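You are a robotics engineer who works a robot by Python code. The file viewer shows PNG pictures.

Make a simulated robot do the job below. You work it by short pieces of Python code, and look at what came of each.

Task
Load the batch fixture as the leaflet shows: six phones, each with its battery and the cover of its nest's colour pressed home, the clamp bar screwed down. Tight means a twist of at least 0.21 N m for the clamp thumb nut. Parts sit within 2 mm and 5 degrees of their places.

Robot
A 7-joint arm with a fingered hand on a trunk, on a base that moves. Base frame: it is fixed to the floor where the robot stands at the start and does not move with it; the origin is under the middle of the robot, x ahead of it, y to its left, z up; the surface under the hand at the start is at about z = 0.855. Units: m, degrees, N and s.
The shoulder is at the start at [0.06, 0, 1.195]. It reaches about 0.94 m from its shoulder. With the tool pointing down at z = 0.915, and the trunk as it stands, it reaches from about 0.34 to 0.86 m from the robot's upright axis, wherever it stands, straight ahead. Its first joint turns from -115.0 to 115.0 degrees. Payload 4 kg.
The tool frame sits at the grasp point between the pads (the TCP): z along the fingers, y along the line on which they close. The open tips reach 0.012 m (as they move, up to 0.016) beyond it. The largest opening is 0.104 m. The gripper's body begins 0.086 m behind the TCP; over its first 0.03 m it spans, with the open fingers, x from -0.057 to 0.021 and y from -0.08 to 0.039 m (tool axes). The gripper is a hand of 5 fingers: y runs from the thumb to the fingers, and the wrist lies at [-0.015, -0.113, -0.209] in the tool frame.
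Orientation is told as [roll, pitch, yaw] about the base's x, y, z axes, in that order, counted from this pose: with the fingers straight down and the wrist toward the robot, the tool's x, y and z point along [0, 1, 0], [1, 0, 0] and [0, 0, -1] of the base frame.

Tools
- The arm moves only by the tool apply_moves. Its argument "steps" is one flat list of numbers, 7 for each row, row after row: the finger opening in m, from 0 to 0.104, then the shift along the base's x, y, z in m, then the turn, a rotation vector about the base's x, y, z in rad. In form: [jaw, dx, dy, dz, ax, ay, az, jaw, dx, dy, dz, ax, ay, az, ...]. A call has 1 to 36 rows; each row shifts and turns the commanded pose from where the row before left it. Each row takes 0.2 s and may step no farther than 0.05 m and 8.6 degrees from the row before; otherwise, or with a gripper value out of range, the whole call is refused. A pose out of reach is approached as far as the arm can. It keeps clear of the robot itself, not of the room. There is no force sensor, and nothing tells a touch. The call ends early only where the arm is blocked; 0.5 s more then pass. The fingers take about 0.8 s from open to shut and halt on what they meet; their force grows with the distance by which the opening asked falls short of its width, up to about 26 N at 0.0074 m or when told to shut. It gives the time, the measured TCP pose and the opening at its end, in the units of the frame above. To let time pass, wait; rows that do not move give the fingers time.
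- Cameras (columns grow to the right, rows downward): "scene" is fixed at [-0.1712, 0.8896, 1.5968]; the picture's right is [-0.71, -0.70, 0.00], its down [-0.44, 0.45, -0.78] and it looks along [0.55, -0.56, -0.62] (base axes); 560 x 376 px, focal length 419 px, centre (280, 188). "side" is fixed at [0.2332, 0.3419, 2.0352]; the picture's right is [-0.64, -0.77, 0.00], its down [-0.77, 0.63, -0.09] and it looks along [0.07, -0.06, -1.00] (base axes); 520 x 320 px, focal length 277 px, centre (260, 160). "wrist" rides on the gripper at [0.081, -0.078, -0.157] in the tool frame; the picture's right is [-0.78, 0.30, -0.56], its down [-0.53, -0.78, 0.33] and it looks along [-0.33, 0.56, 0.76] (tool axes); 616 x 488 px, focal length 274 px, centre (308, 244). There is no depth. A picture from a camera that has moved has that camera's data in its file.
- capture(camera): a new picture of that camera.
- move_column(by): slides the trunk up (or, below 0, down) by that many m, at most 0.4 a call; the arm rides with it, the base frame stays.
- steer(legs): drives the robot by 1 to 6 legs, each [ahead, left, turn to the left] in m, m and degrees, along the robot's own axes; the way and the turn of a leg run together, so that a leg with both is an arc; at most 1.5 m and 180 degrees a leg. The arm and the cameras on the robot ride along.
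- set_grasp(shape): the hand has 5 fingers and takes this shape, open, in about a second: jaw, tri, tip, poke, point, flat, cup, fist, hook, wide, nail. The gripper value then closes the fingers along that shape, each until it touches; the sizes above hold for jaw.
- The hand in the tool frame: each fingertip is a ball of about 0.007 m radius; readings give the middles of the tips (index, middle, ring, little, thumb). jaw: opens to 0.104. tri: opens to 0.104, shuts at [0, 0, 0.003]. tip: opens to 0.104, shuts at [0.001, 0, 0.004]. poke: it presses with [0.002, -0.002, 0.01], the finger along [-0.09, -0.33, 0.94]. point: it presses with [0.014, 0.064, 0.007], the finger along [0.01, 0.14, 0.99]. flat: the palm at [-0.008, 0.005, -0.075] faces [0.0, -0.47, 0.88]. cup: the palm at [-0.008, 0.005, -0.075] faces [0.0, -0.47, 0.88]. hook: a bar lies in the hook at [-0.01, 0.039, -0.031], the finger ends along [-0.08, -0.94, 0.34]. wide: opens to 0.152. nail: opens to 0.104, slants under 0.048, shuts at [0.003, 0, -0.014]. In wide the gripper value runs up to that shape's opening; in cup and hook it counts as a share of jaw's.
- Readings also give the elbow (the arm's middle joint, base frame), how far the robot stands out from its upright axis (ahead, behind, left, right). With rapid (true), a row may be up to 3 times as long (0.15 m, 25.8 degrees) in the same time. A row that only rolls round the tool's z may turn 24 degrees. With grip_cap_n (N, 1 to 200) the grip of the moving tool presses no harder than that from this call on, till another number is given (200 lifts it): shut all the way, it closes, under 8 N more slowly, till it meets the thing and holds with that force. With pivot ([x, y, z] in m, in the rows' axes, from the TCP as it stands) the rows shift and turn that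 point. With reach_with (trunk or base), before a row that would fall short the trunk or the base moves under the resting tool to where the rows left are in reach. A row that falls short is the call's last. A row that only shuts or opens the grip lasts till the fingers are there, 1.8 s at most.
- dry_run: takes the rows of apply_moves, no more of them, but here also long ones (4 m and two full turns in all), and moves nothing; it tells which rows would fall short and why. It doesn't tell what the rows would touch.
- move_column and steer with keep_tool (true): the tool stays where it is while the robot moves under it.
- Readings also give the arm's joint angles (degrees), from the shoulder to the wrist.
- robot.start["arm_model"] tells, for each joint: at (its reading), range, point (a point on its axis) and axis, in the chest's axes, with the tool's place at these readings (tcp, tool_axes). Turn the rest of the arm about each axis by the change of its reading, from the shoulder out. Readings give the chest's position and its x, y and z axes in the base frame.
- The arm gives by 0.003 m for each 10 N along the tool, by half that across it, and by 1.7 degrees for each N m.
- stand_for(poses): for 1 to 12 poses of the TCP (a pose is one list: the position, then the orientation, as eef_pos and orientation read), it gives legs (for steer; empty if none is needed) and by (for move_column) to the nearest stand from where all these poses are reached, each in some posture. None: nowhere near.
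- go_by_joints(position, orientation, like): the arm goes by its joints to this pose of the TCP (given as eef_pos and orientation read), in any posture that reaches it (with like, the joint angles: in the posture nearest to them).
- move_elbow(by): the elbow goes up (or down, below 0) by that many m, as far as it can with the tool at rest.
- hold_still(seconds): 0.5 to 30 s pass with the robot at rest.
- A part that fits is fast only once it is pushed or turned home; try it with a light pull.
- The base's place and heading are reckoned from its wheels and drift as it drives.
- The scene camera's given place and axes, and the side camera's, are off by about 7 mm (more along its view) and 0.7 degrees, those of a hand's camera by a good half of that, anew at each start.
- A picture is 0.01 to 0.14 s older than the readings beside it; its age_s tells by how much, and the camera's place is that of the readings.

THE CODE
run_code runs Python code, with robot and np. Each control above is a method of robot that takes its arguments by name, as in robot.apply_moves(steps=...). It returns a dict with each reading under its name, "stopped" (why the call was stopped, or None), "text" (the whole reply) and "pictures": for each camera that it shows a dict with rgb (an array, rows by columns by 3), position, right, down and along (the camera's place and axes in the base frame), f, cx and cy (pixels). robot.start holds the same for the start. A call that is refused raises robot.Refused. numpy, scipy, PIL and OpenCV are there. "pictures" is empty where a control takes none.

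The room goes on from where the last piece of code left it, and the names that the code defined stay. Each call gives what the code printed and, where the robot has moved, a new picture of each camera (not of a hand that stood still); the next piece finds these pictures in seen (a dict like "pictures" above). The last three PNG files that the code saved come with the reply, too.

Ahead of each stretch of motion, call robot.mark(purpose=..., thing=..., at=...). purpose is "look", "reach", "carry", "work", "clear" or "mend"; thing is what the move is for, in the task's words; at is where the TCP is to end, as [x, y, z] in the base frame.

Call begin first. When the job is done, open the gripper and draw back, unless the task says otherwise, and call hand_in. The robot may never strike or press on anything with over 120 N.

Request:
begin()

```text
The code runs in /workdir/runs/start0.
t: 0.0
eef_pos: [0.4497, -0.1681, 1.1746]
orientation: [0.0, 0.0, 0.0]
gripper_width: 0.1036
shape: jaw
fingertips: [[0.0052, 0.0575, 0.0036], [-0.0113, 0.0587, 0.0044], [-0.0281, 0.0589, 0.0004], [-0.0434, 0.0566, -0.0193], [-0.0006, -0.0583, 0.0026]]
joint angles: [25.5, 3.3, -8.4, 114.1, 35.7, 35.9, -58.1]
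elbow: [0.0765, -0.0088, 1.5407]
trunk travel left (down, up): [-0.775, 0.215]
robot x, y, heading: [-0.0003, -0.0009, -0.1]
stands out: [0.526, 0.276, 0.276, 0.276]
chest position: [0.0013, -0.0003, 1.1957]
chest axes: [[1.0, 0.0, -0.0007], [0.0, 1.0, -0.0002], [0.0007, 0.0002, 1.0]]
at 0 s; pictures: scene, wrist, side
```

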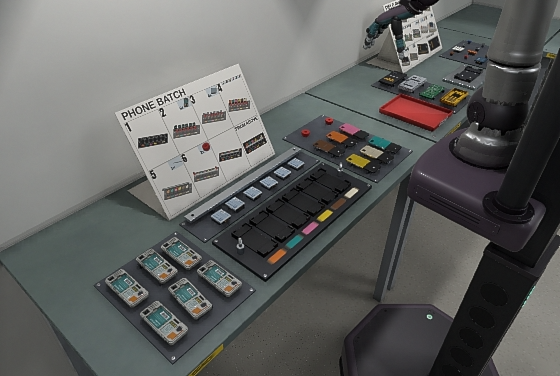

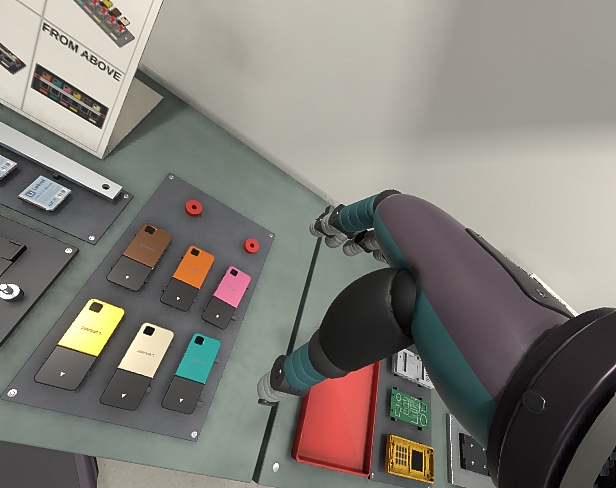

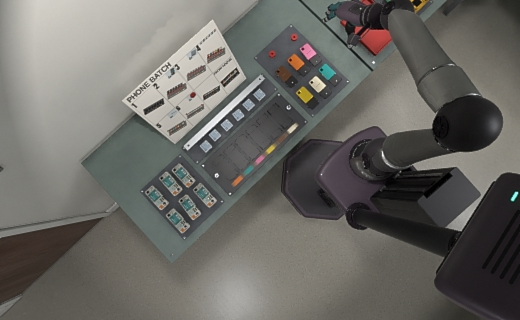

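```python
import numpy as np, cv2, os, json
from PIL import Image
print(os.getcwd(), os.listdir('.'))
S=robot.start
print(S.keys())
for k,v in S.items():
    if k not in('pictures',): print(k, v)
for c,p in S['pictures'].items():
    print(c,{k:v for k,v in p.items() if k!='rgb'})
def crop(rgb,box,s,name):
    im=Image.fromarray(rgb).crop(box)
    im=im.resize((im.width*s,im.height*s),Image.LANCZOS); im.save(name)
crop(S['pictures']['scene']['rgb'],(105,55,285,225),6,'a.png')
crop(S['pictures']['scene']['rgb'],(80,100,430,376),4,'b.png')
crop(S['pictures']['side']['rgb'],(110,0,370,250),5,'c.png')
```

```text
/workdir/runs/start0 ['now.json', '.link', '.new', '.mark', '.shown', 'printed.txt', 'pics']
dict_keys(['stopped', 'text', 't', 'eef_pos', 'orientation', 'gripper_width', 'shape', 'fingertips', 'joint angles', 'elbow', 'trunk travel left (down, up)', 'robot x, y, heading', 'stands out', 'chest position', 'chest axes', 'pictures', 'arm_model'])
stopped None
text t: 0.0
eef_pos: [0.4497, -0.1681, 1.1746]
orientation: [0.0, 0.0, 0.0]
gripper_width: 0.1036
shape: jaw
fingertips: [[0.0052, 0.0575, 0.0036], [-0.0113, 0.0587, 0.0044], [-0.0281, 0.0589, 0.0004], [-0.0434, 0.0566, -0.0193], [-0.0006, -0.0583, 0.0026]]
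joint angles: [25.5, 3.3, -8.4, 114.1, 35.7, 35.9, -58.1]
elbow: [0.0765, -0.0088, 1.5407]
trunk travel left (down, up): [-0.775, 0.215]
robot x, y, heading: [-0.0003, -0.0009, -0.1]
stands out: [0.526, 0.276, 0.276, 0.276]
chest position: [0.0013, -0.0003, 1.1957]
chest axes: [[1.0, 0.0, -0.0007], [0.0, 1.0, -0.0002], [0.0007, 0.0002, 1.0]]
t 0.0
eef_pos [0.4497, -0.1681, 1.1746]
orientation [0.0, 0.0, 0.0]
gripper_width 0.1036
shape jaw
fingertips [[0.0052, 0.0575, 0.0036], [-0.0113, 0.0587, 0.0044], [-0.0281, 0.0589, 0.0004], [-0.0434, 0.0566, -0.0193], [-0.0006, -0.0583, 0.0026]]
joint angles [25.5, 3.3, -8.4, 114.1, 35.7, 35.9, -58.1]
elbow [0.0765, -0.0088, 1.5407]
trunk travel left (down, up) [-0.775, 0.215]
robot x, y, heading [-0.0003, -0.0009, -0.1]
stands out [0.526, 0.276, 0.276, 0.276]
chest position [0.0013, -0.0003, 1.1957]
chest axes [[1.0, 0.0, -0.0007], [0.0, 1.0, -0.0002], [0.0007, 0.0002, 1.0]]
arm_model {'at': [25.46, 3.32, -8.41, 114.11, 35.65, 35.91, -58.07], 'range': [[-112.0, 112.0], [-18.0, 155.0], [-147.0, 147.0], [2.0, 152.0], [-164.0, 164.0], [-115.0, 115.0], [-172.0, 172.0]], 'point': [[0.0592, -0.0002, -0.0998], [0.0591, -0.0003, 0.0002], [0.0645, -0.0029, 0.105], [0.0772, -0.0091, 0.3496], [0.1595, -0.0648, 0.2981], [0.3346, -0.1833, 0.1887], [0.3767, -0.1833, 0.1328]], 'axis': [[0.0007, 0.0002, -1.0], [0.4299, 0.9029, 0.0005], [0.0515, -0.0251, 0.9984], [0.5572, 0.8304, -0.0079], [0.7355, -0.4978, -0.4596], [0.6775, 0.5288, 0.5112], [0.6024, -0.0001, -0.7982]], 'slides': [False, False, False, False, False, False, False], 'tcp': [0.4482, -0.1683, -0.0204], 'tool_axes': [[0.0001, 1.0, 0.0], [1.0, -0.0001, 0.0007], [0.0007, 0.0, -1.0]]}
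scene {'position': array([-0.1712,  0.8896,  1.5968]), 'right': array([-0.715 , -0.6992,  0.    ]), 'down': array([-0.4365,  0.4463, -0.7812]), 'along': array([ 0.5462, -0.5585, -0.6243]), 'f': 418.9, 'cx': 280.0, 'cy': 188.0, 'age_s': 0.092}
wrist {'position': array([ 0.3726, -0.0866,  1.3291]), 'right': array([ 0.2967, -0.7749,  0.5581]), 'down': array([-0.777 , -0.5356, -0.3306]), 'along': array([ 0.5552, -0.3355, -0.7611]), 'f': 273.6, 'cx': 308.0, 'cy': 244.0, 'age_s': 0.033}
side {'position': array([0.2332, 0.3419, 2.0352]), 'right': array([-0.6364, -0.7714,  0.    ]), 'down': array([-0.7681,  0.6337, -0.0922]), 'along': array([ 0.0711, -0.0587, -0.9957]), 'f': 277.4, 'cx': 260.0, 'cy': 160.0, 'age_s': 0.073}
at 0 s; pictures: a.png, b.png, c.png
```

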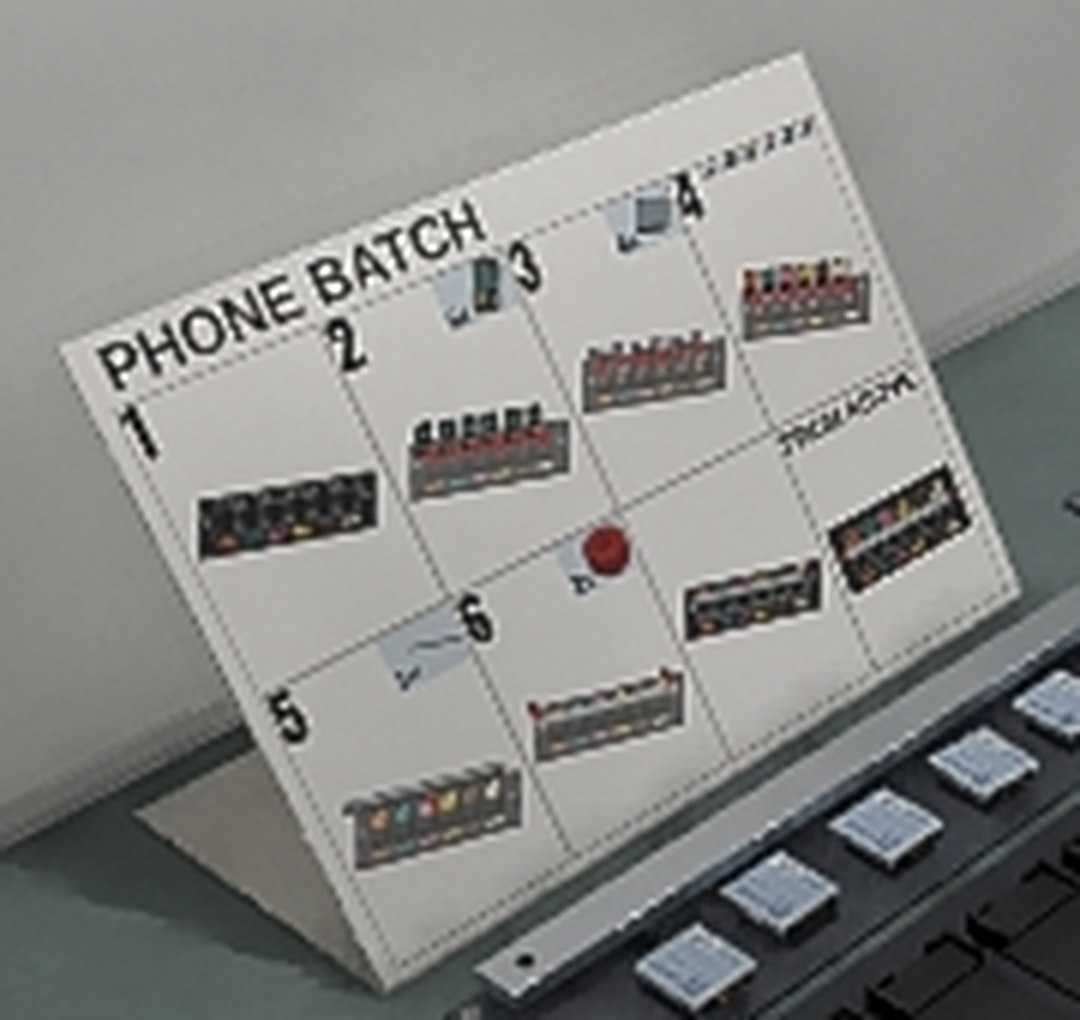

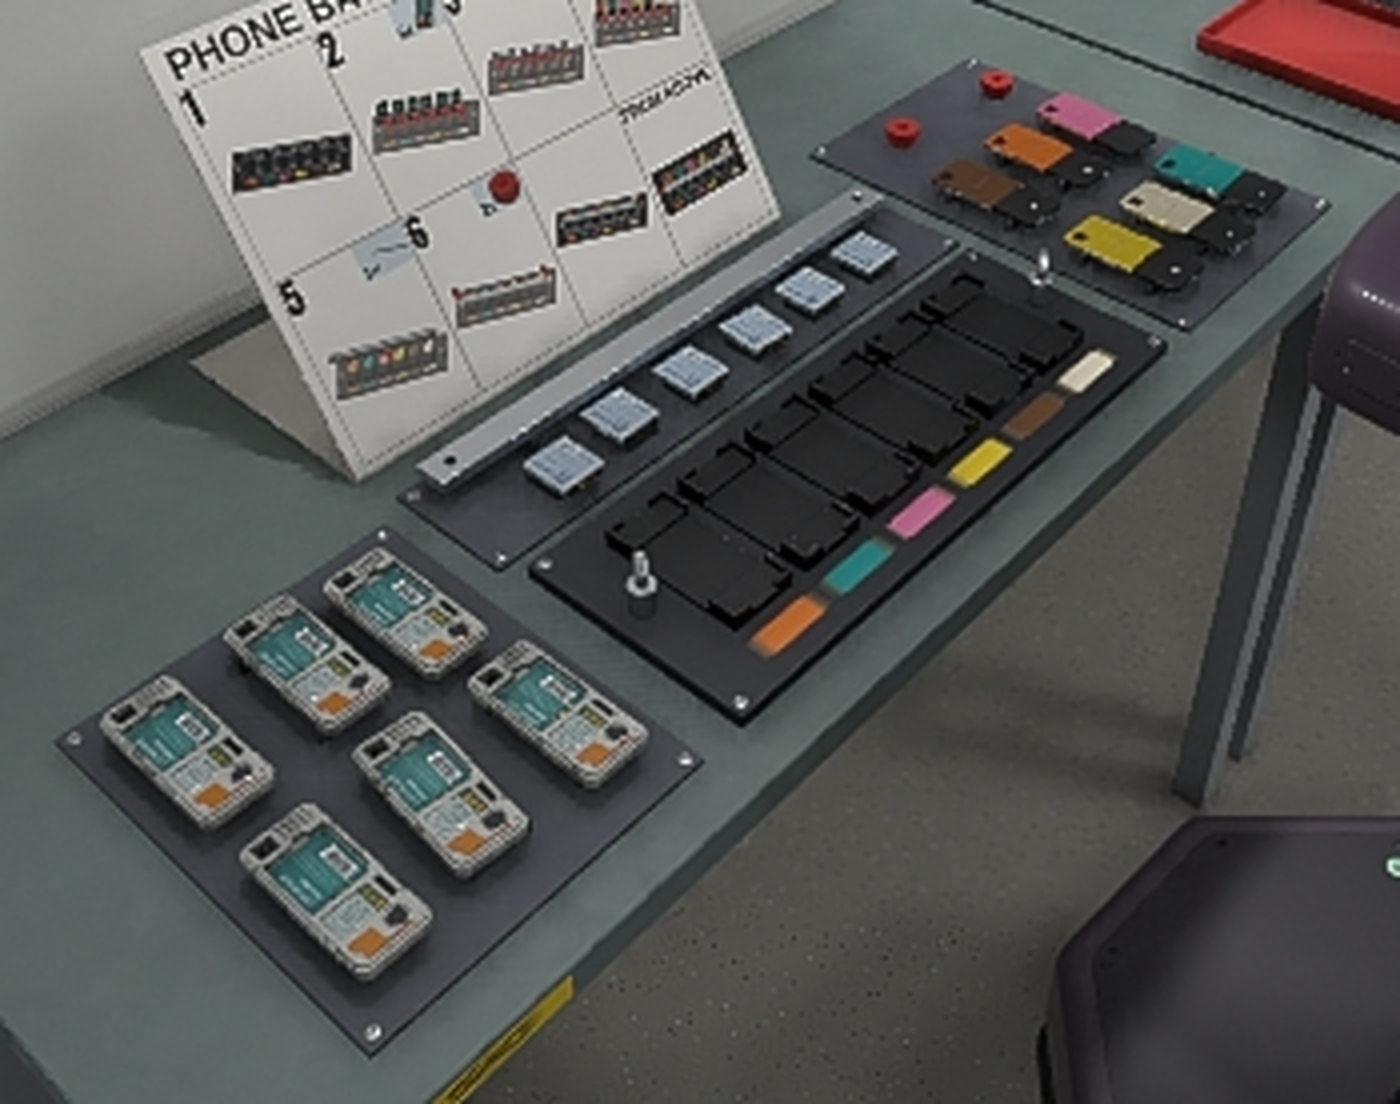

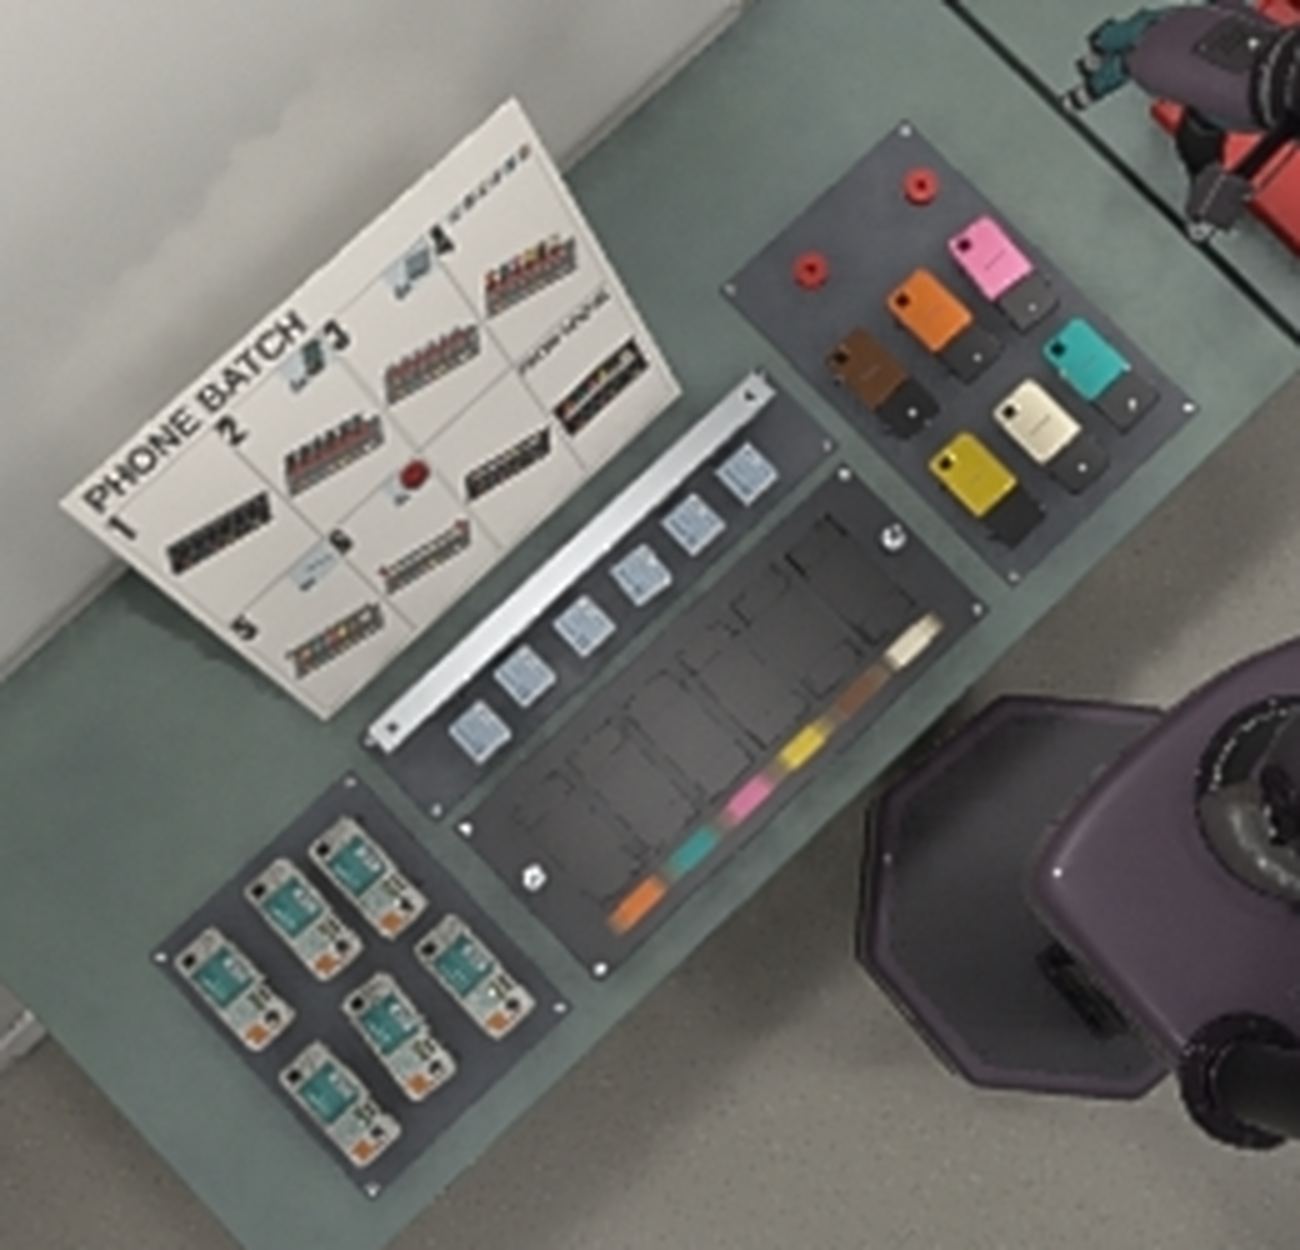

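```python
from scipy.spatial.transform import Rotation as Rot
np.set_printoptions(precision=4,suppress=True,linewidth=160)
def ray(p,u,v):
    d=np.array(p['along'])+np.array(p['right'])*(u-p['cx'])/p['f']+np.array(p['down'])*(v-p['cy'])/p['f']
    return d/np.linalg.norm(d)
def hit(p,u,v,z):
    d=ray(p,u,v); o=np.array(p['position']); return o+d*(z-o[2])/d[2]
def proj(p,X):
    X=np.asarray(X,float)-np.array(p['position'])
    zc=X@np.array(p['along'])
    return np.stack([p['cx']+p['f']*(X@np.array(p['right']))/zc,p['cy']+p['f']*(X@np.array(p['down']))/zc],-1)
def ortho(p,x0,x1,y0,y1,z,res=0.0005,name=None,grid=0.05,interp=cv2.INTER_CUBIC):
    # image up=+x, left=+y
    xs=np.arange(x1,x0,-res); ys=np.arange(y1,y0,-res)
    X,Y=np.meshgrid(xs,ys,indexing='ij')
    uv=proj(p,np.stack([X,Y,np.full_like(X,z)],-1)).astype(np.float32)
    im=cv2.remap(p['rgb'],uv[...,0]-0.5,uv[...,1]-0.5,interp)
    im=np.ascontiguousarray(im)
    if grid:
        for x in np.arange(np.ceil(x0/grid)*grid,x1,grid):
            r=int(round((x1-x)/res)); cv2.line(im,(0,r),(12,r),(255,255,0),1); cv2.putText(im,'%.3f'%x,(14,r+4),0,0.4,(255,255,0),1)
            for y in np.arange(np.ceil(y0/grid)*grid,y1,grid):
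                c=int(round((y1-y)/res)); cv2.drawMarker(im,(c,r),(255,255,0),cv2.MARKER_CROSS,5,1)
        for y in np.arange(np.ceil(y0/grid)*grid,y1,grid):
            c=int(round((y1-y)/res)); cv2.putText(im,'%.3f'%y,(c-18,12),0,0.4,(255,255,0),1)
    if name: Image.fromarray(im).save(name)
    return im
P0=S['pictures']
ortho(P0['side'],0.2,0.8,-0.2,0.95,0.86,0.0008,'a.png');
ortho(P0['scene'],0.2,0.8,-0.2,0.95,0.86,0.0008,'b.png');
crop(P0['wrist']['rgb'],(0,0,330,488),3,'c.png')
```

```text
at 0 s; pictures: a.png, b.png, c.png
```

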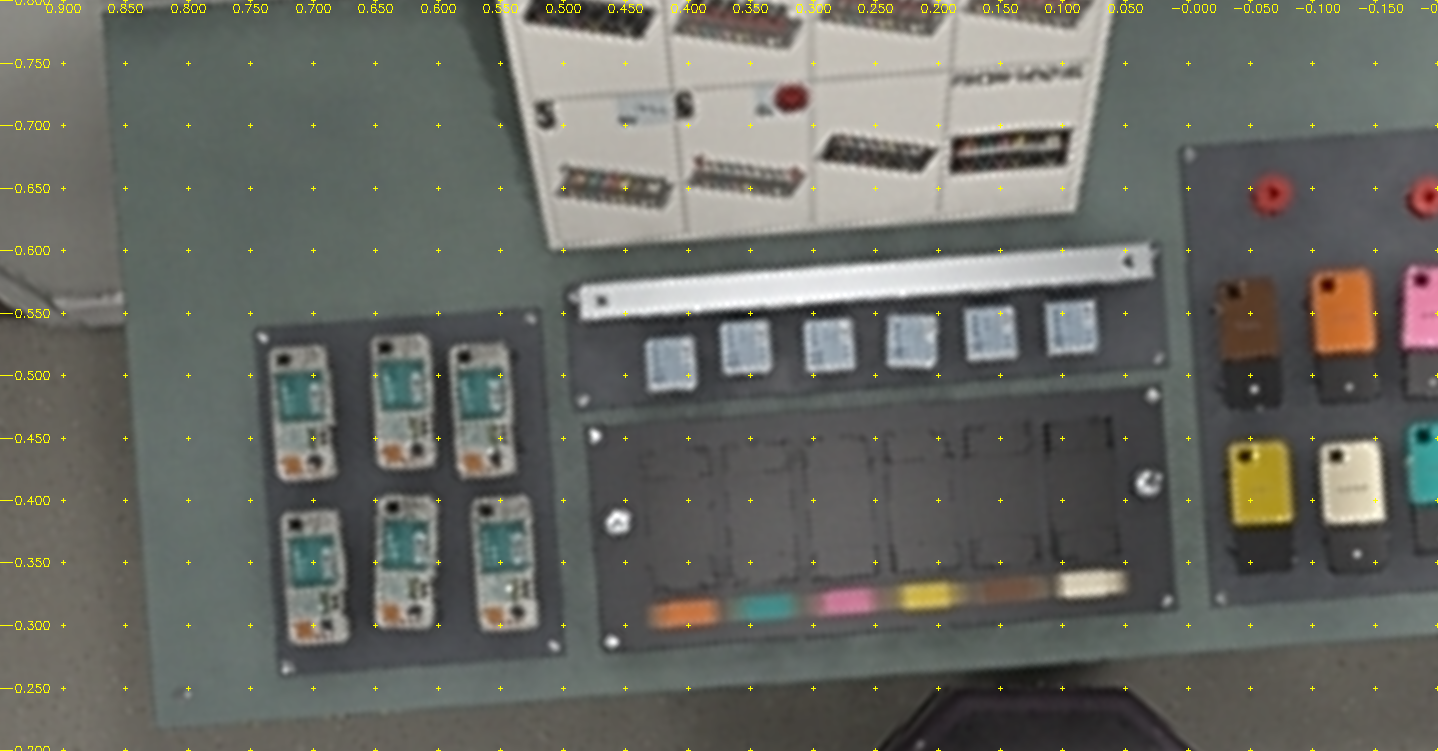

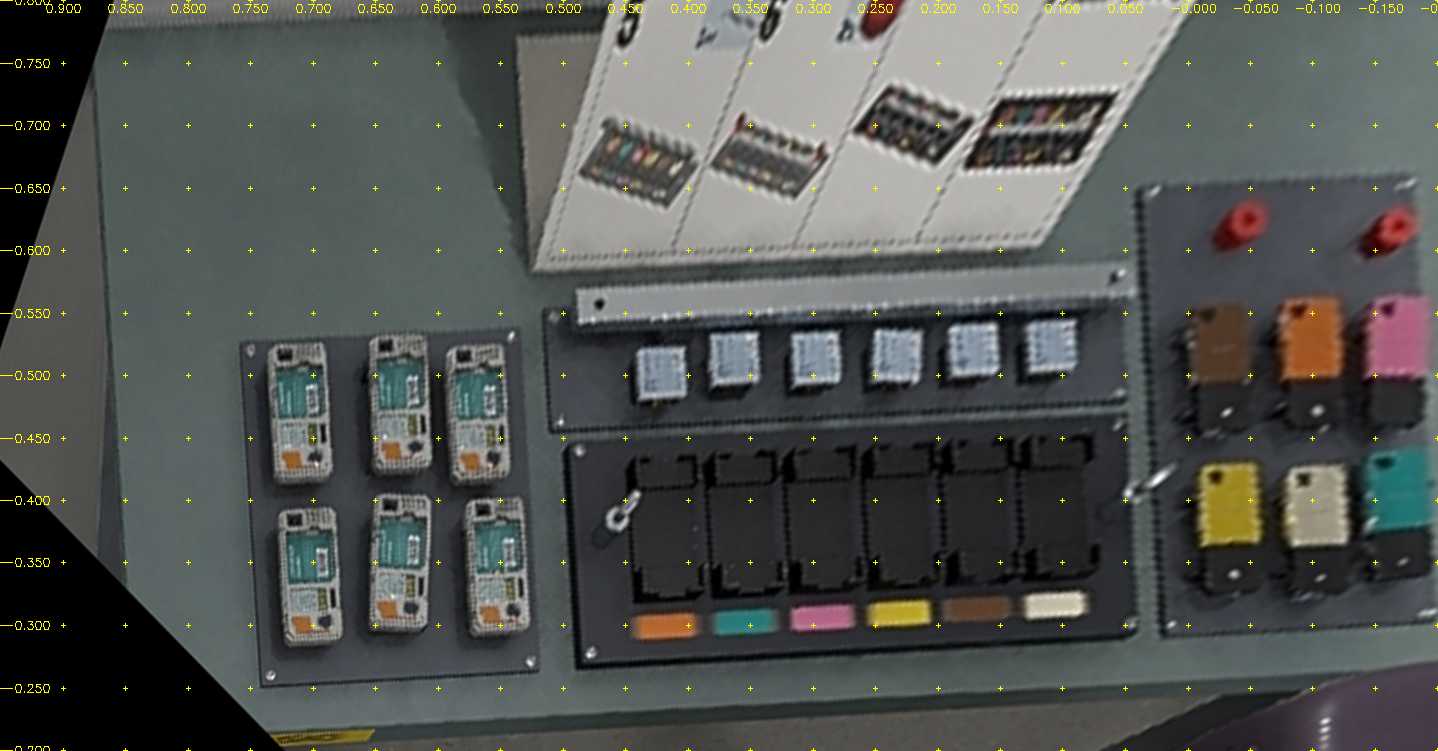

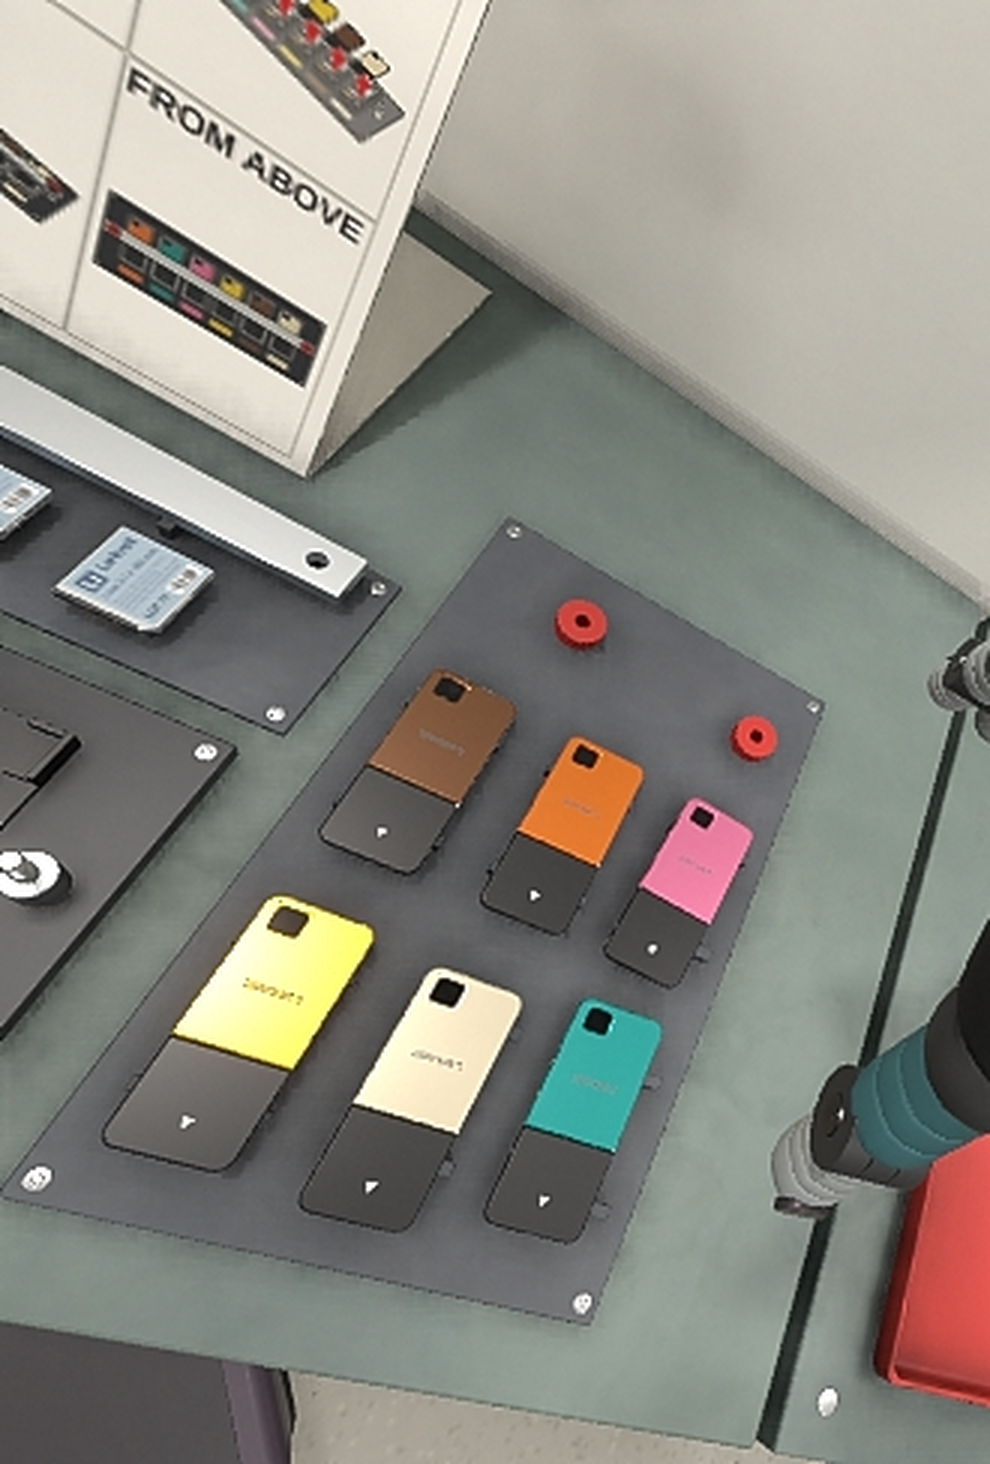

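```python
def blob(p,u,v,r=3):
    g=p['rgb'].astype(float).mean(2)
    u0,v0=int(round(u)),int(round(v))
    for _ in range(2):
        w=g[v0-r:v0+r+1,u0-r:u0+r+1]; b=np.median(np.r_[w[0],w[-1],w[:,0],w[:,-1]])
        w=np.clip(w-b-0.25*(w.max()-b),0,None)
        yy,xx=np.mgrid[-r:r+1,-r:r+1]
        uu=u0+(w*xx).sum()/w.sum(); vv=v0+(w*yy).sum()/w.sum()
        u0,v0=int(round(uu)),int(round(vv))
    return uu+0.5,vv+0.5
def tri(obs):
    A=np.zeros((3,3));b=np.zeros(3)
    for p,(u,v) in obs:
        d=ray(p,u,v);M=np.eye(3)-np.outer(d,d);A+=M;b+=M@np.array(p['position'])
    X=np.linalg.solve(A,b)
    return X,[np.round(proj(p,X)-np.array(uv),2) for p,uv in obs]
sc=lambda x,y:(80+x/4-0.5,100+y/4-0.5)
sd=lambda x,y:(110+x/5-0.5,y/5-0.5)
wr=lambda x,y:(x/3-0.5,y/3-0.5)
pts={'ph_fl':dict(scene=sc(74,738),side=sd(160,958)),
'ph_fr':dict(scene=sc(382,535),side=sd(350,782)),
'ph_nl':dict(scene=sc(374,1031),side=sd(373,1190)),
'ph_nr':dict(scene=sc(685,760),side=sd(560,1007)),
'fx_fl':dict(scene=sc(545,565),side=sd(465,828)),
'fx_nl':dict(scene=sc(741,701),side=sd(600,969)),
'fx_fr':dict(scene=sc(972,257),side=sd(844,474),wrist=wr(205,751)),
'fx_nr':dict(scene=sc(1156,342),side=sd(978,609)),
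'bt_nl':dict(scene=sc(501,557),side=sd(437,810)),
'bt_nr':dict(scene=sc(949,243),side=sd(827,445),wrist=wr(275,714)),
'cv_fl':dict(scene=sc(822,152),side=sd(730,289),wrist=wr(514,531)),
'cv_fr':dict(scene=sc(972,64),side=sd(905,131),wrist=wr(813,707)),
'cv_nl':dict(scene=sc(1184,322),side=sd(1013,576),wrist=wr(36,1178)),
'cv_nr':dict(scene=sc(1321,204),side=sd(1188,408),wrist=wr(582,1303)),
}
OBS0={}
for k,d in pts.items():
    o=[(P0[c],blob(P0[c],*uv,r=(5 if c=='wrist' else 2))) for c,uv in d.items()]
    OBS0[k]={c:oo[1] for c,oo in zip(d,o)}
    print(k,*tri(o))
```

```text
ph_fl [0.5347 0.7464 0.8438] [array([0.24, 0.04]), array([-0.15,  0.01])]
ph_fr [0.5524 0.53   0.8372] [array([0.4 , 0.07]), array([-0.26, -0.02])]
ph_nl [0.2671 0.7285 0.8429] [array([1.21, 0.12]), array([-0.57, -0.  ])]
ph_nr [0.2857 0.5117 0.8323] [array([0.59, 0.08]), array([-0.31, -0.04])]
fx_fl [0.4553 0.4765 0.8408] [array([-0.07, -0.  ]), array([0.03, 0.  ])]
fx_nl [0.2894 0.4644 0.8377] [array([0.85, 0.11]), array([-0.45, -0.08])]
fx_fr [0.4809 0.0333 0.8497] [array([ 0.01, -1.46]), array([-0.57,  2.12]), array([6.  , 0.32])]
fx_nr [0.3222 0.0049 0.8256] [array([0.17, 0.02]), array([-0.09, -0.04])]
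bt_nl [0.4857 0.4871 0.8329] [array([0.11, 0.03]), array([-0.08, -0.01])]
bt_nr [0.5126 0.0238 0.8396] [array([-0.48, -1.93]), array([-0.74,  2.5 ]), array([6.13, 1.79])]
cv_fl [ 0.6793 -0.0004  0.8392] [array([-1.3 , -1.31]), array([0.24, 2.3 ]), array([3.9 , 1.05])]
cv_fr [ 0.6979 -0.2242  0.8282] [array([-1.21, -0.85]), array([-0.35,  1.6 ]), array([2.36, 1.76])]
cv_nl [ 0.3177 -0.0233  0.8359] [array([ 1.15, -1.36]), array([-0.84,  1.84]), array([ 7.54, -3.29])]
cv_nr [ 0.3347 -0.2506  0.8254] [array([ 0.68, -1.05]), array([-0.48,  2.42]), array([ 5.39, -4.41])]
at 0 s; pictures: none, as the robot has not moved
```

```python
import pickle,time
R0=np.array([[0,1,0],[1,0,0],[0,0,-1.]]).T
def Rof(o): return Rot.from_euler('xyz',o,degrees=True).as_matrix()@R0
def oof(R): return Rot.from_matrix(R@R0.T).as_euler('xyz',degrees=True)
CMD=dict(p=np.array(S['eef_pos']),R=Rof(S['orientation']),g=0.104)
def dry(poses,g=0.06):
    p,R=CMD['p'],CMD['R'];rows=[]
    for q,o in poses:
        Rn=Rof(o);rows+=[g,*(np.array(q)-p),*Rot.from_matrix(Rn@R.T).as_rotvec()];p=np.array(q);R=Rn
    r=robot.dry_run(steps=[float(x) for x in rows]);return r['text']
for yaw in (93.7,-86.3):
    print('YAW',yaw)
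    print(dry([([0.42,0.3,1.05],[0,0,yaw/2]),([0.36,0.55,0.95],[0,0,yaw]),([0.36,0.55,0.86],[0,0,yaw]),([0.48,0.72,0.86],[0,0,yaw]),([0.34,0.71,0.86],[0,0,yaw]),([0.38,0.41,0.85],[0,0,yaw]),([0.41,0.08,0.85],[0,0,yaw]),([0.54,0.09,0.85],[0,0,yaw]),([0.53,-0.2,0.85],[0,0,yaw]),([0.40,-0.21,0.85],[0,0,yaw]),([0.39,-0.06,0.85],[0,0,yaw])]))
print(tri([(P0['scene'],(105+58/6,55+345/6)),(P0['side'],(110+60/5,503/5))]))
print(tri([(P0['scene'],(105+802/6,55+50/6)),(P0['side'],(110+514/5,97/5))]))
print(tri([(P0['scene'],(105+385/6,55+995/6)),(P0['side'],(110+325/5,720/5))]))
print(tri([(P0['scene'],(105+1022/6,55+597/6)),(P0['side'],(110+683/5,392/5))]))
```

```text
YAW 93.7
would fall short: row 4, 5 (row 4: joint 4 at its end (1 is at the shoulder); short by 0.062 m and 0.0 degrees; another posture of the arm reaches the last pose; with reach_with the robot looks for a place from which the rows are in reach)
fingertips at the last pose, as now bent (base frame): [[0.38, -0.002, 0.847], [0.397, 0.0, 0.846], [0.413, 0.001, 0.85], [0.429, 0.0, 0.869], [0.393, -0.119, 0.848]]
YAW -86.3
would fall short: row 2, 3, 4, 5, 6 (row 2: joint 6 at its end (1 is at the shoulder); short by 0.023 m and 4.0 degrees; another posture of the arm reaches the last pose; with reach_with the robot looks for a place from which the rows are in reach)
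fingertips at the last pose, as now bent (base frame): [[0.399, -0.117, 0.847], [0.382, -0.12, 0.846], [0.365, -0.121, 0.85], [0.35, -0.12, 0.869], [0.386, -0.001, 0.848]]
(array([0.7582, 0.5204, 1.1035]), [array([-1.24, -0.36]), array([0.91, 0.06])])
(array([0.7932, 0.0921, 1.0937]), [array([-1.64, -0.36]), array([1.42, 0.31])])
(array([0.6096, 0.5129, 0.8337]), [array([-0.12, -0.01]), array([0.06, 0.  ])])
(array([0.6431, 0.0806, 0.8211]), [array([-0.37, -0.04]), array([0.27, 0.04])])
at 0 s; pictures: scene, wrist, side
```

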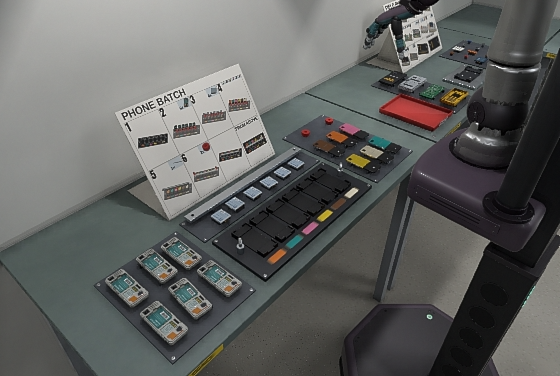

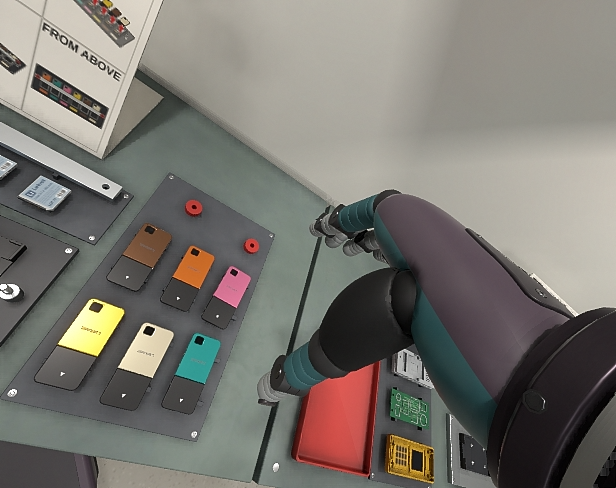

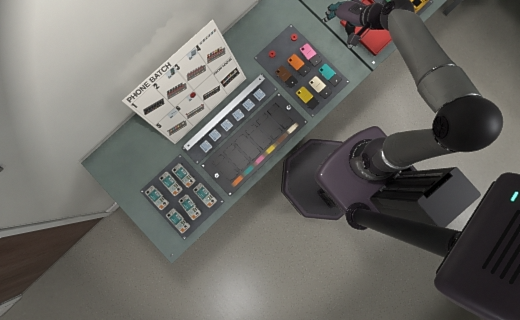

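```python
yaw=93.7
poses=[[0.36,0.55,0.86,0,0,yaw],[0.48,0.72,0.85,0,0,yaw],[0.48,0.72,0.95,0,0,yaw],[0.34,0.71,0.85,0,0,yaw],[0.38,0.41,0.85,0,0,yaw],[0.41,0.08,0.85,0,0,yaw],[0.53,-0.2,0.85,0,0,yaw],[0.40,-0.22,0.85,0,0,yaw],[0.66,-0.19,0.85,0,0,0],[0.59,0.26,0.85,0,0,3.7]]
print(robot.stand_for(poses=poses)['text'])
for sh in (0.10,0.14,0.18):
    o=np.array([0,sh,0])
    L=[([0.42,0.3,1.05],[0,0,yaw/2]),([0.36,0.55,0.95],[0,0,yaw]),([0.48,0.72,0.92],[0,0,yaw]),([0.48,0.72,0.85],[0,0,yaw]),([0.34,0.71,0.86],[0,0,yaw]),([0.38,0.41,0.85],[0,0,yaw]),([0.41,0.08,0.85],[0,0,yaw]),([0.54,0.09,0.85],[0,0,yaw]),([0.53,-0.2,0.85],[0,0,yaw]),([0.40,-0.22,0.85],[0,0,yaw]),([0.39,-0.06,0.85],[0,0,yaw]),([0.41,0.08,0.85],[0,0,yaw]),([0.59,0.26,0.87],[0,0,3.7]),([0.66,-0.19,0.85],[0,0,0])]
    print(sh,dry([(np.array(q)-o,a) for q,a in L]))
```

```text
legs: [[0.15, 0.15, 0.0]]
by: 0.0
0.1 every row is in reach
fingertips at the last pose, as now bent (base frame): [[0.717, -0.284, 0.847], [0.718, -0.301, 0.846], [0.718, -0.318, 0.85], [0.716, -0.333, 0.869], [0.6, -0.29, 0.848]]
0.14 every row is in reach
fingertips at the last pose, as now bent (base frame): [[0.717, -0.324, 0.847], [0.718, -0.341, 0.846], [0.718, -0.358, 0.85], [0.716, -0.373, 0.869], [0.6, -0.33, 0.848]]
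0.18 would fall short: row 9 (row 9: joint 4 at its end (1 is at the shoulder); short by 0.01 m and 0.0 degrees; another posture of the arm reaches the last pose; with reach_with the robot looks for a place from which the rows are in reach)
fingertips at the last pose, as now bent (base frame): [[0.717, -0.364, 0.847], [0.718, -0.381, 0.846], [0.718, -0.398, 0.85], [0.716, -0.413, 0.869], [0.6, -0.37, 0.848]]
at 0 s; pictures: scene, wrist, side
```

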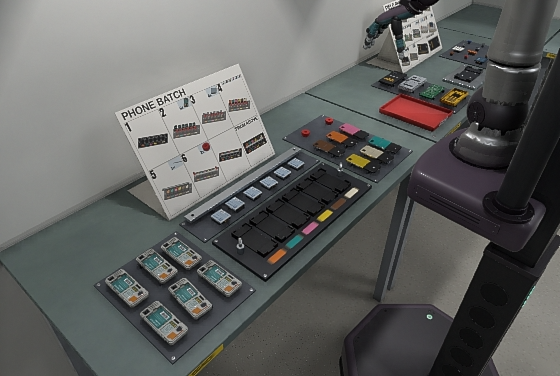

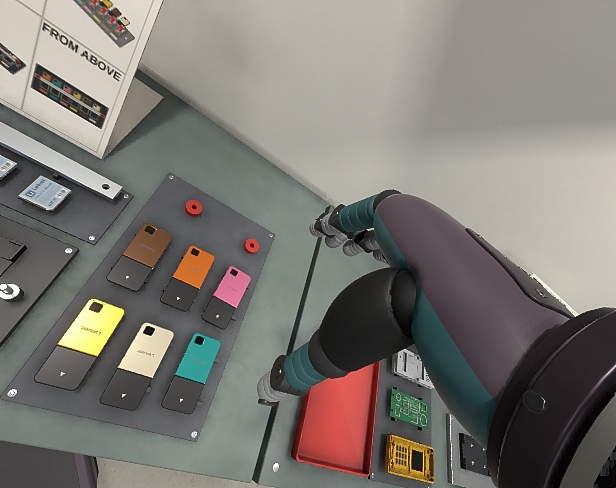

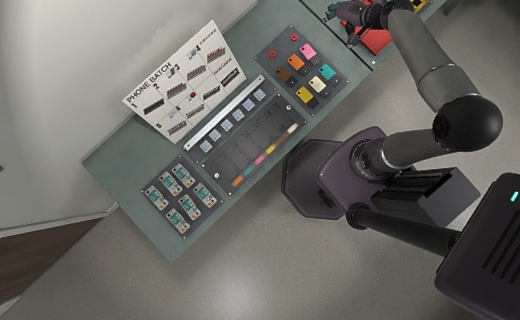

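```python
LOG=[]   # wrist views with the readings
def keep(r,tag=''):
    p=r['pictures'].get('wrist') if r.get('pictures') else None
    if p is None:
        c=robot.capture(camera='wrist'); p=c['pictures']['wrist']
    LOG.append(dict(tag=tag,pic=p,pos=np.array(r['eef_pos']),ori=np.array(r['orientation']),tips=np.array(r['fingertips']),w=r['gripper_width'],cmd_p=CMD['p'].copy(),cmd_R=CMD['R'].copy(),q=r['joint angles']))
    return len(LOG)-1
def brief(r):
    print('t',r['t'],'pos',r['eef_pos'],'ori',r['orientation'],'w',r['gripper_width'],'stopped',r['stopped'],'| cmd',CMD['p'],oof(CMD['R']).round(2),'q',r['joint angles'])
robot.mark(purpose='reach',thing='phones',at=[0.47,-0.043,1.175])
r=robot.steer(legs=[[0.02,0.125,0]])
print(r['text']); print(r['pictures'].keys())
CMD['p']=np.array(r['eef_pos']);CMD['R']=Rof(r['orientation'])
c=robot.capture(camera='wrist'); print(c['text'],c.keys())
keep(r,'after steer')
```

```text
t: 1.7
eef_pos: [0.4692, -0.0442, 1.1742]
orientation: [-0.1, 0.1, 0.0]
gripper_width: 0.1036
shape: jaw
fingertips: [[0.0052, 0.0575, 0.0036], [-0.0113, 0.0587, 0.0044], [-0.0281, 0.0589, 0.0004], [-0.0434, 0.0566, -0.0193], [-0.0006, -0.0583, 0.0026]]
joint angles: [25.4, 3.3, -8.4, 114.1, 35.5, 35.9, -57.9]
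elbow: [0.0999, 0.1154, 1.5467]
trunk travel left (down, up): [-0.775, 0.215]
robot x, y, heading: [0.019, 0.1197, -0.1]
stands out: [0.526, 0.276, 0.276, 0.276]
chest position: [0.0207, 0.123, 1.1963]
chest axes: [[1.0, 0.0, -0.0008], [0.0, 1.0, -0.0005], [0.0008, 0.0005, 1.0]]
dict_keys([])
taken dict_keys(['stopped', 'text', 'taken', 'pictures'])
at 2 s; pictures: scene, wrist, side
```

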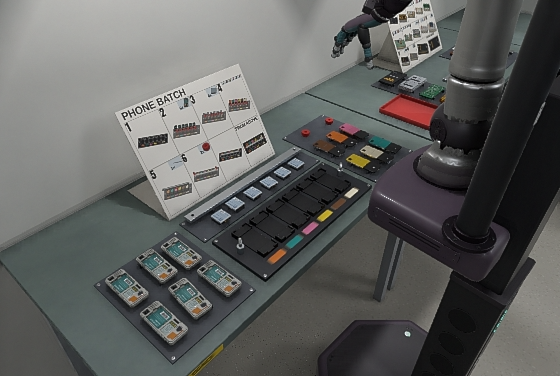

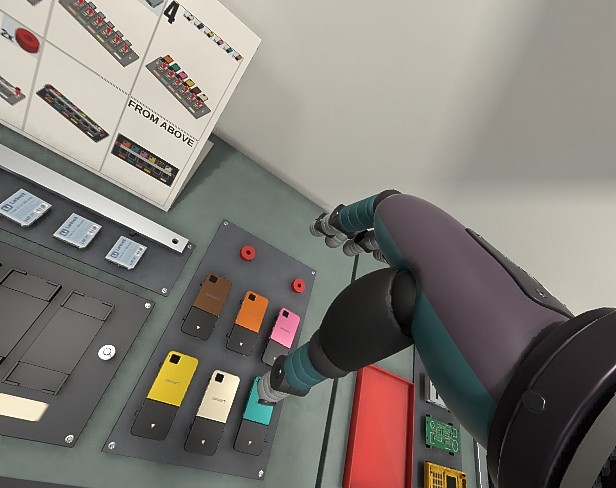

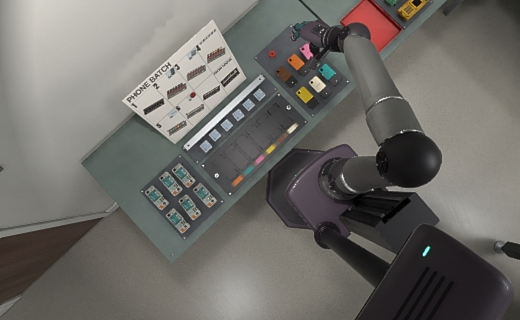

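```python
from scipy.spatial.transform import Slerp
def path_rows(wps,v=0.22,w=38.,blend=0.03,acc=0.6,vend=None):
    """wps: list of (pos, R, opening). Smooth path from the commanded pose; returns rows + poses"""
    P=[CMD['p']]+[np.array(x[0],float) for x in wps]; Rs=[CMD['R']]+[x[1] for x in wps]; G=[CMD['g']]+[x[2] for x in wps]
    L=[max(np.linalg.norm(P[i+1]-P[i]),np.degrees(Rot.from_matrix(Rs[i+1]@Rs[i].T).magnitude())*v/w,1e-5) for i in range(len(wps))]
    s=np.r_[0,np.cumsum(L)];tot=s[-1];P=np.array(P)
    sl=Slerp(s,Rot.from_matrix(np.array(Rs)))
    def pos(u):
        for i in range(1,len(s)-1):
            b=min(blend,L[i-1]/2,L[i]/2)
            if abs(u-s[i])<b:
                t=(u-s[i]+b)/(2*b);a=P[i]+(P[i-1]-P[i])*b/L[i-1];c=P[i]+(P[i+1]-P[i])*b/L[i]
                return (1-t)**2*a+2*t*(1-t)*P[i]+t*t*c
        return np.array([np.interp(u,s,P[:,k]) for k in range(3)])
    u=np.linspace(0,tot,800);um=(u[1:]+u[:-1])/2
    vv=np.minimum(v,np.minimum(np.sqrt(2*acc*um),np.sqrt(2*(vend or acc)*(tot-um))))
    T=np.r_[0,np.cumsum(np.diff(u)/vv)];n=max(1,int(np.ceil(T[-1]/0.2)))
    us=np.interp(np.arange(1,n+1)*T[-1]/n,T,u);us[-1]=tot
    rows=[];p=P[0];R=Rs[0]
    for x in us:
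        q=pos(x);Rn=sl(min(x,tot)).as_matrix()
        rows.append([float(np.interp(x,s,G)),*(q-p),*Rot.from_matrix(Rn@R.T).as_rotvec()]);p=q;R=Rn
    return rows
def send(rows,tag='',quiet=False,**kw):
    global LAST
    assert len(rows)<=36,len(rows)
    r=robot.apply_moves(steps=[float(x) for row in rows for x in row],**kw)
    for row in rows:
        CMD['p']=CMD['p']+np.array(row[1:4]);CMD['R']=Rot.from_rotvec(row[4:7]).as_matrix()@CMD['R'];CMD['g']=row[0]
    LAST=r;i=keep(r,tag)
    if not quiet: print('#',i,tag,end=' ');brief(r)
    if r['stopped']:
        print('STOPPED',r['text']);CMD['p']=np.array(r['eef_pos']);CMD['R']=Rof(r['orientation'])
    return r
def go(wps,tag='',v=0.22,w=38.,blend=0.03,acc=0.6,vend=None,**kw):
    W=[]
    for x in wps:
        R=x[1] if (isinstance(x[1],np.ndarray) and x[1].shape==(3,3)) else (Rof([0,0,x[1]]) if np.isscalar(x[1]) else Rof(x[1]))
        W.append((x[0],R,x[2]))
    return send(path_rows(W,v,w,blend,acc,vend),tag,**kw)
def big(p,s=2,name='a.png',box=None):
    crop(p['rgb'],box or (0,0,p['rgb'].shape[1],p['rgb'].shape[0]),s,name)
robot.mark(purpose='reach',thing='phones',at=[0.52,0.19,1.01])
r=go([([0.52,0.19,1.01],30,0.104)],'way1')
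print(r['pictures'].keys())
big(LOG[-1]['pic'],3)
```

```text
# 1 way1 t 4.4 pos [0.5219, 0.1901, 1.0095] ori [0.1, 0.2, 30.0] w 0.1037 stopped None | cmd [0.52 0.19 1.01] [ 0.  0. 30.] q [20.4, 27.9, 23.0, 119.8, 73.1, 9.0, -103.4]
dict_keys([])
at 4 s; pictures: scene, wrist, side, a.png
```

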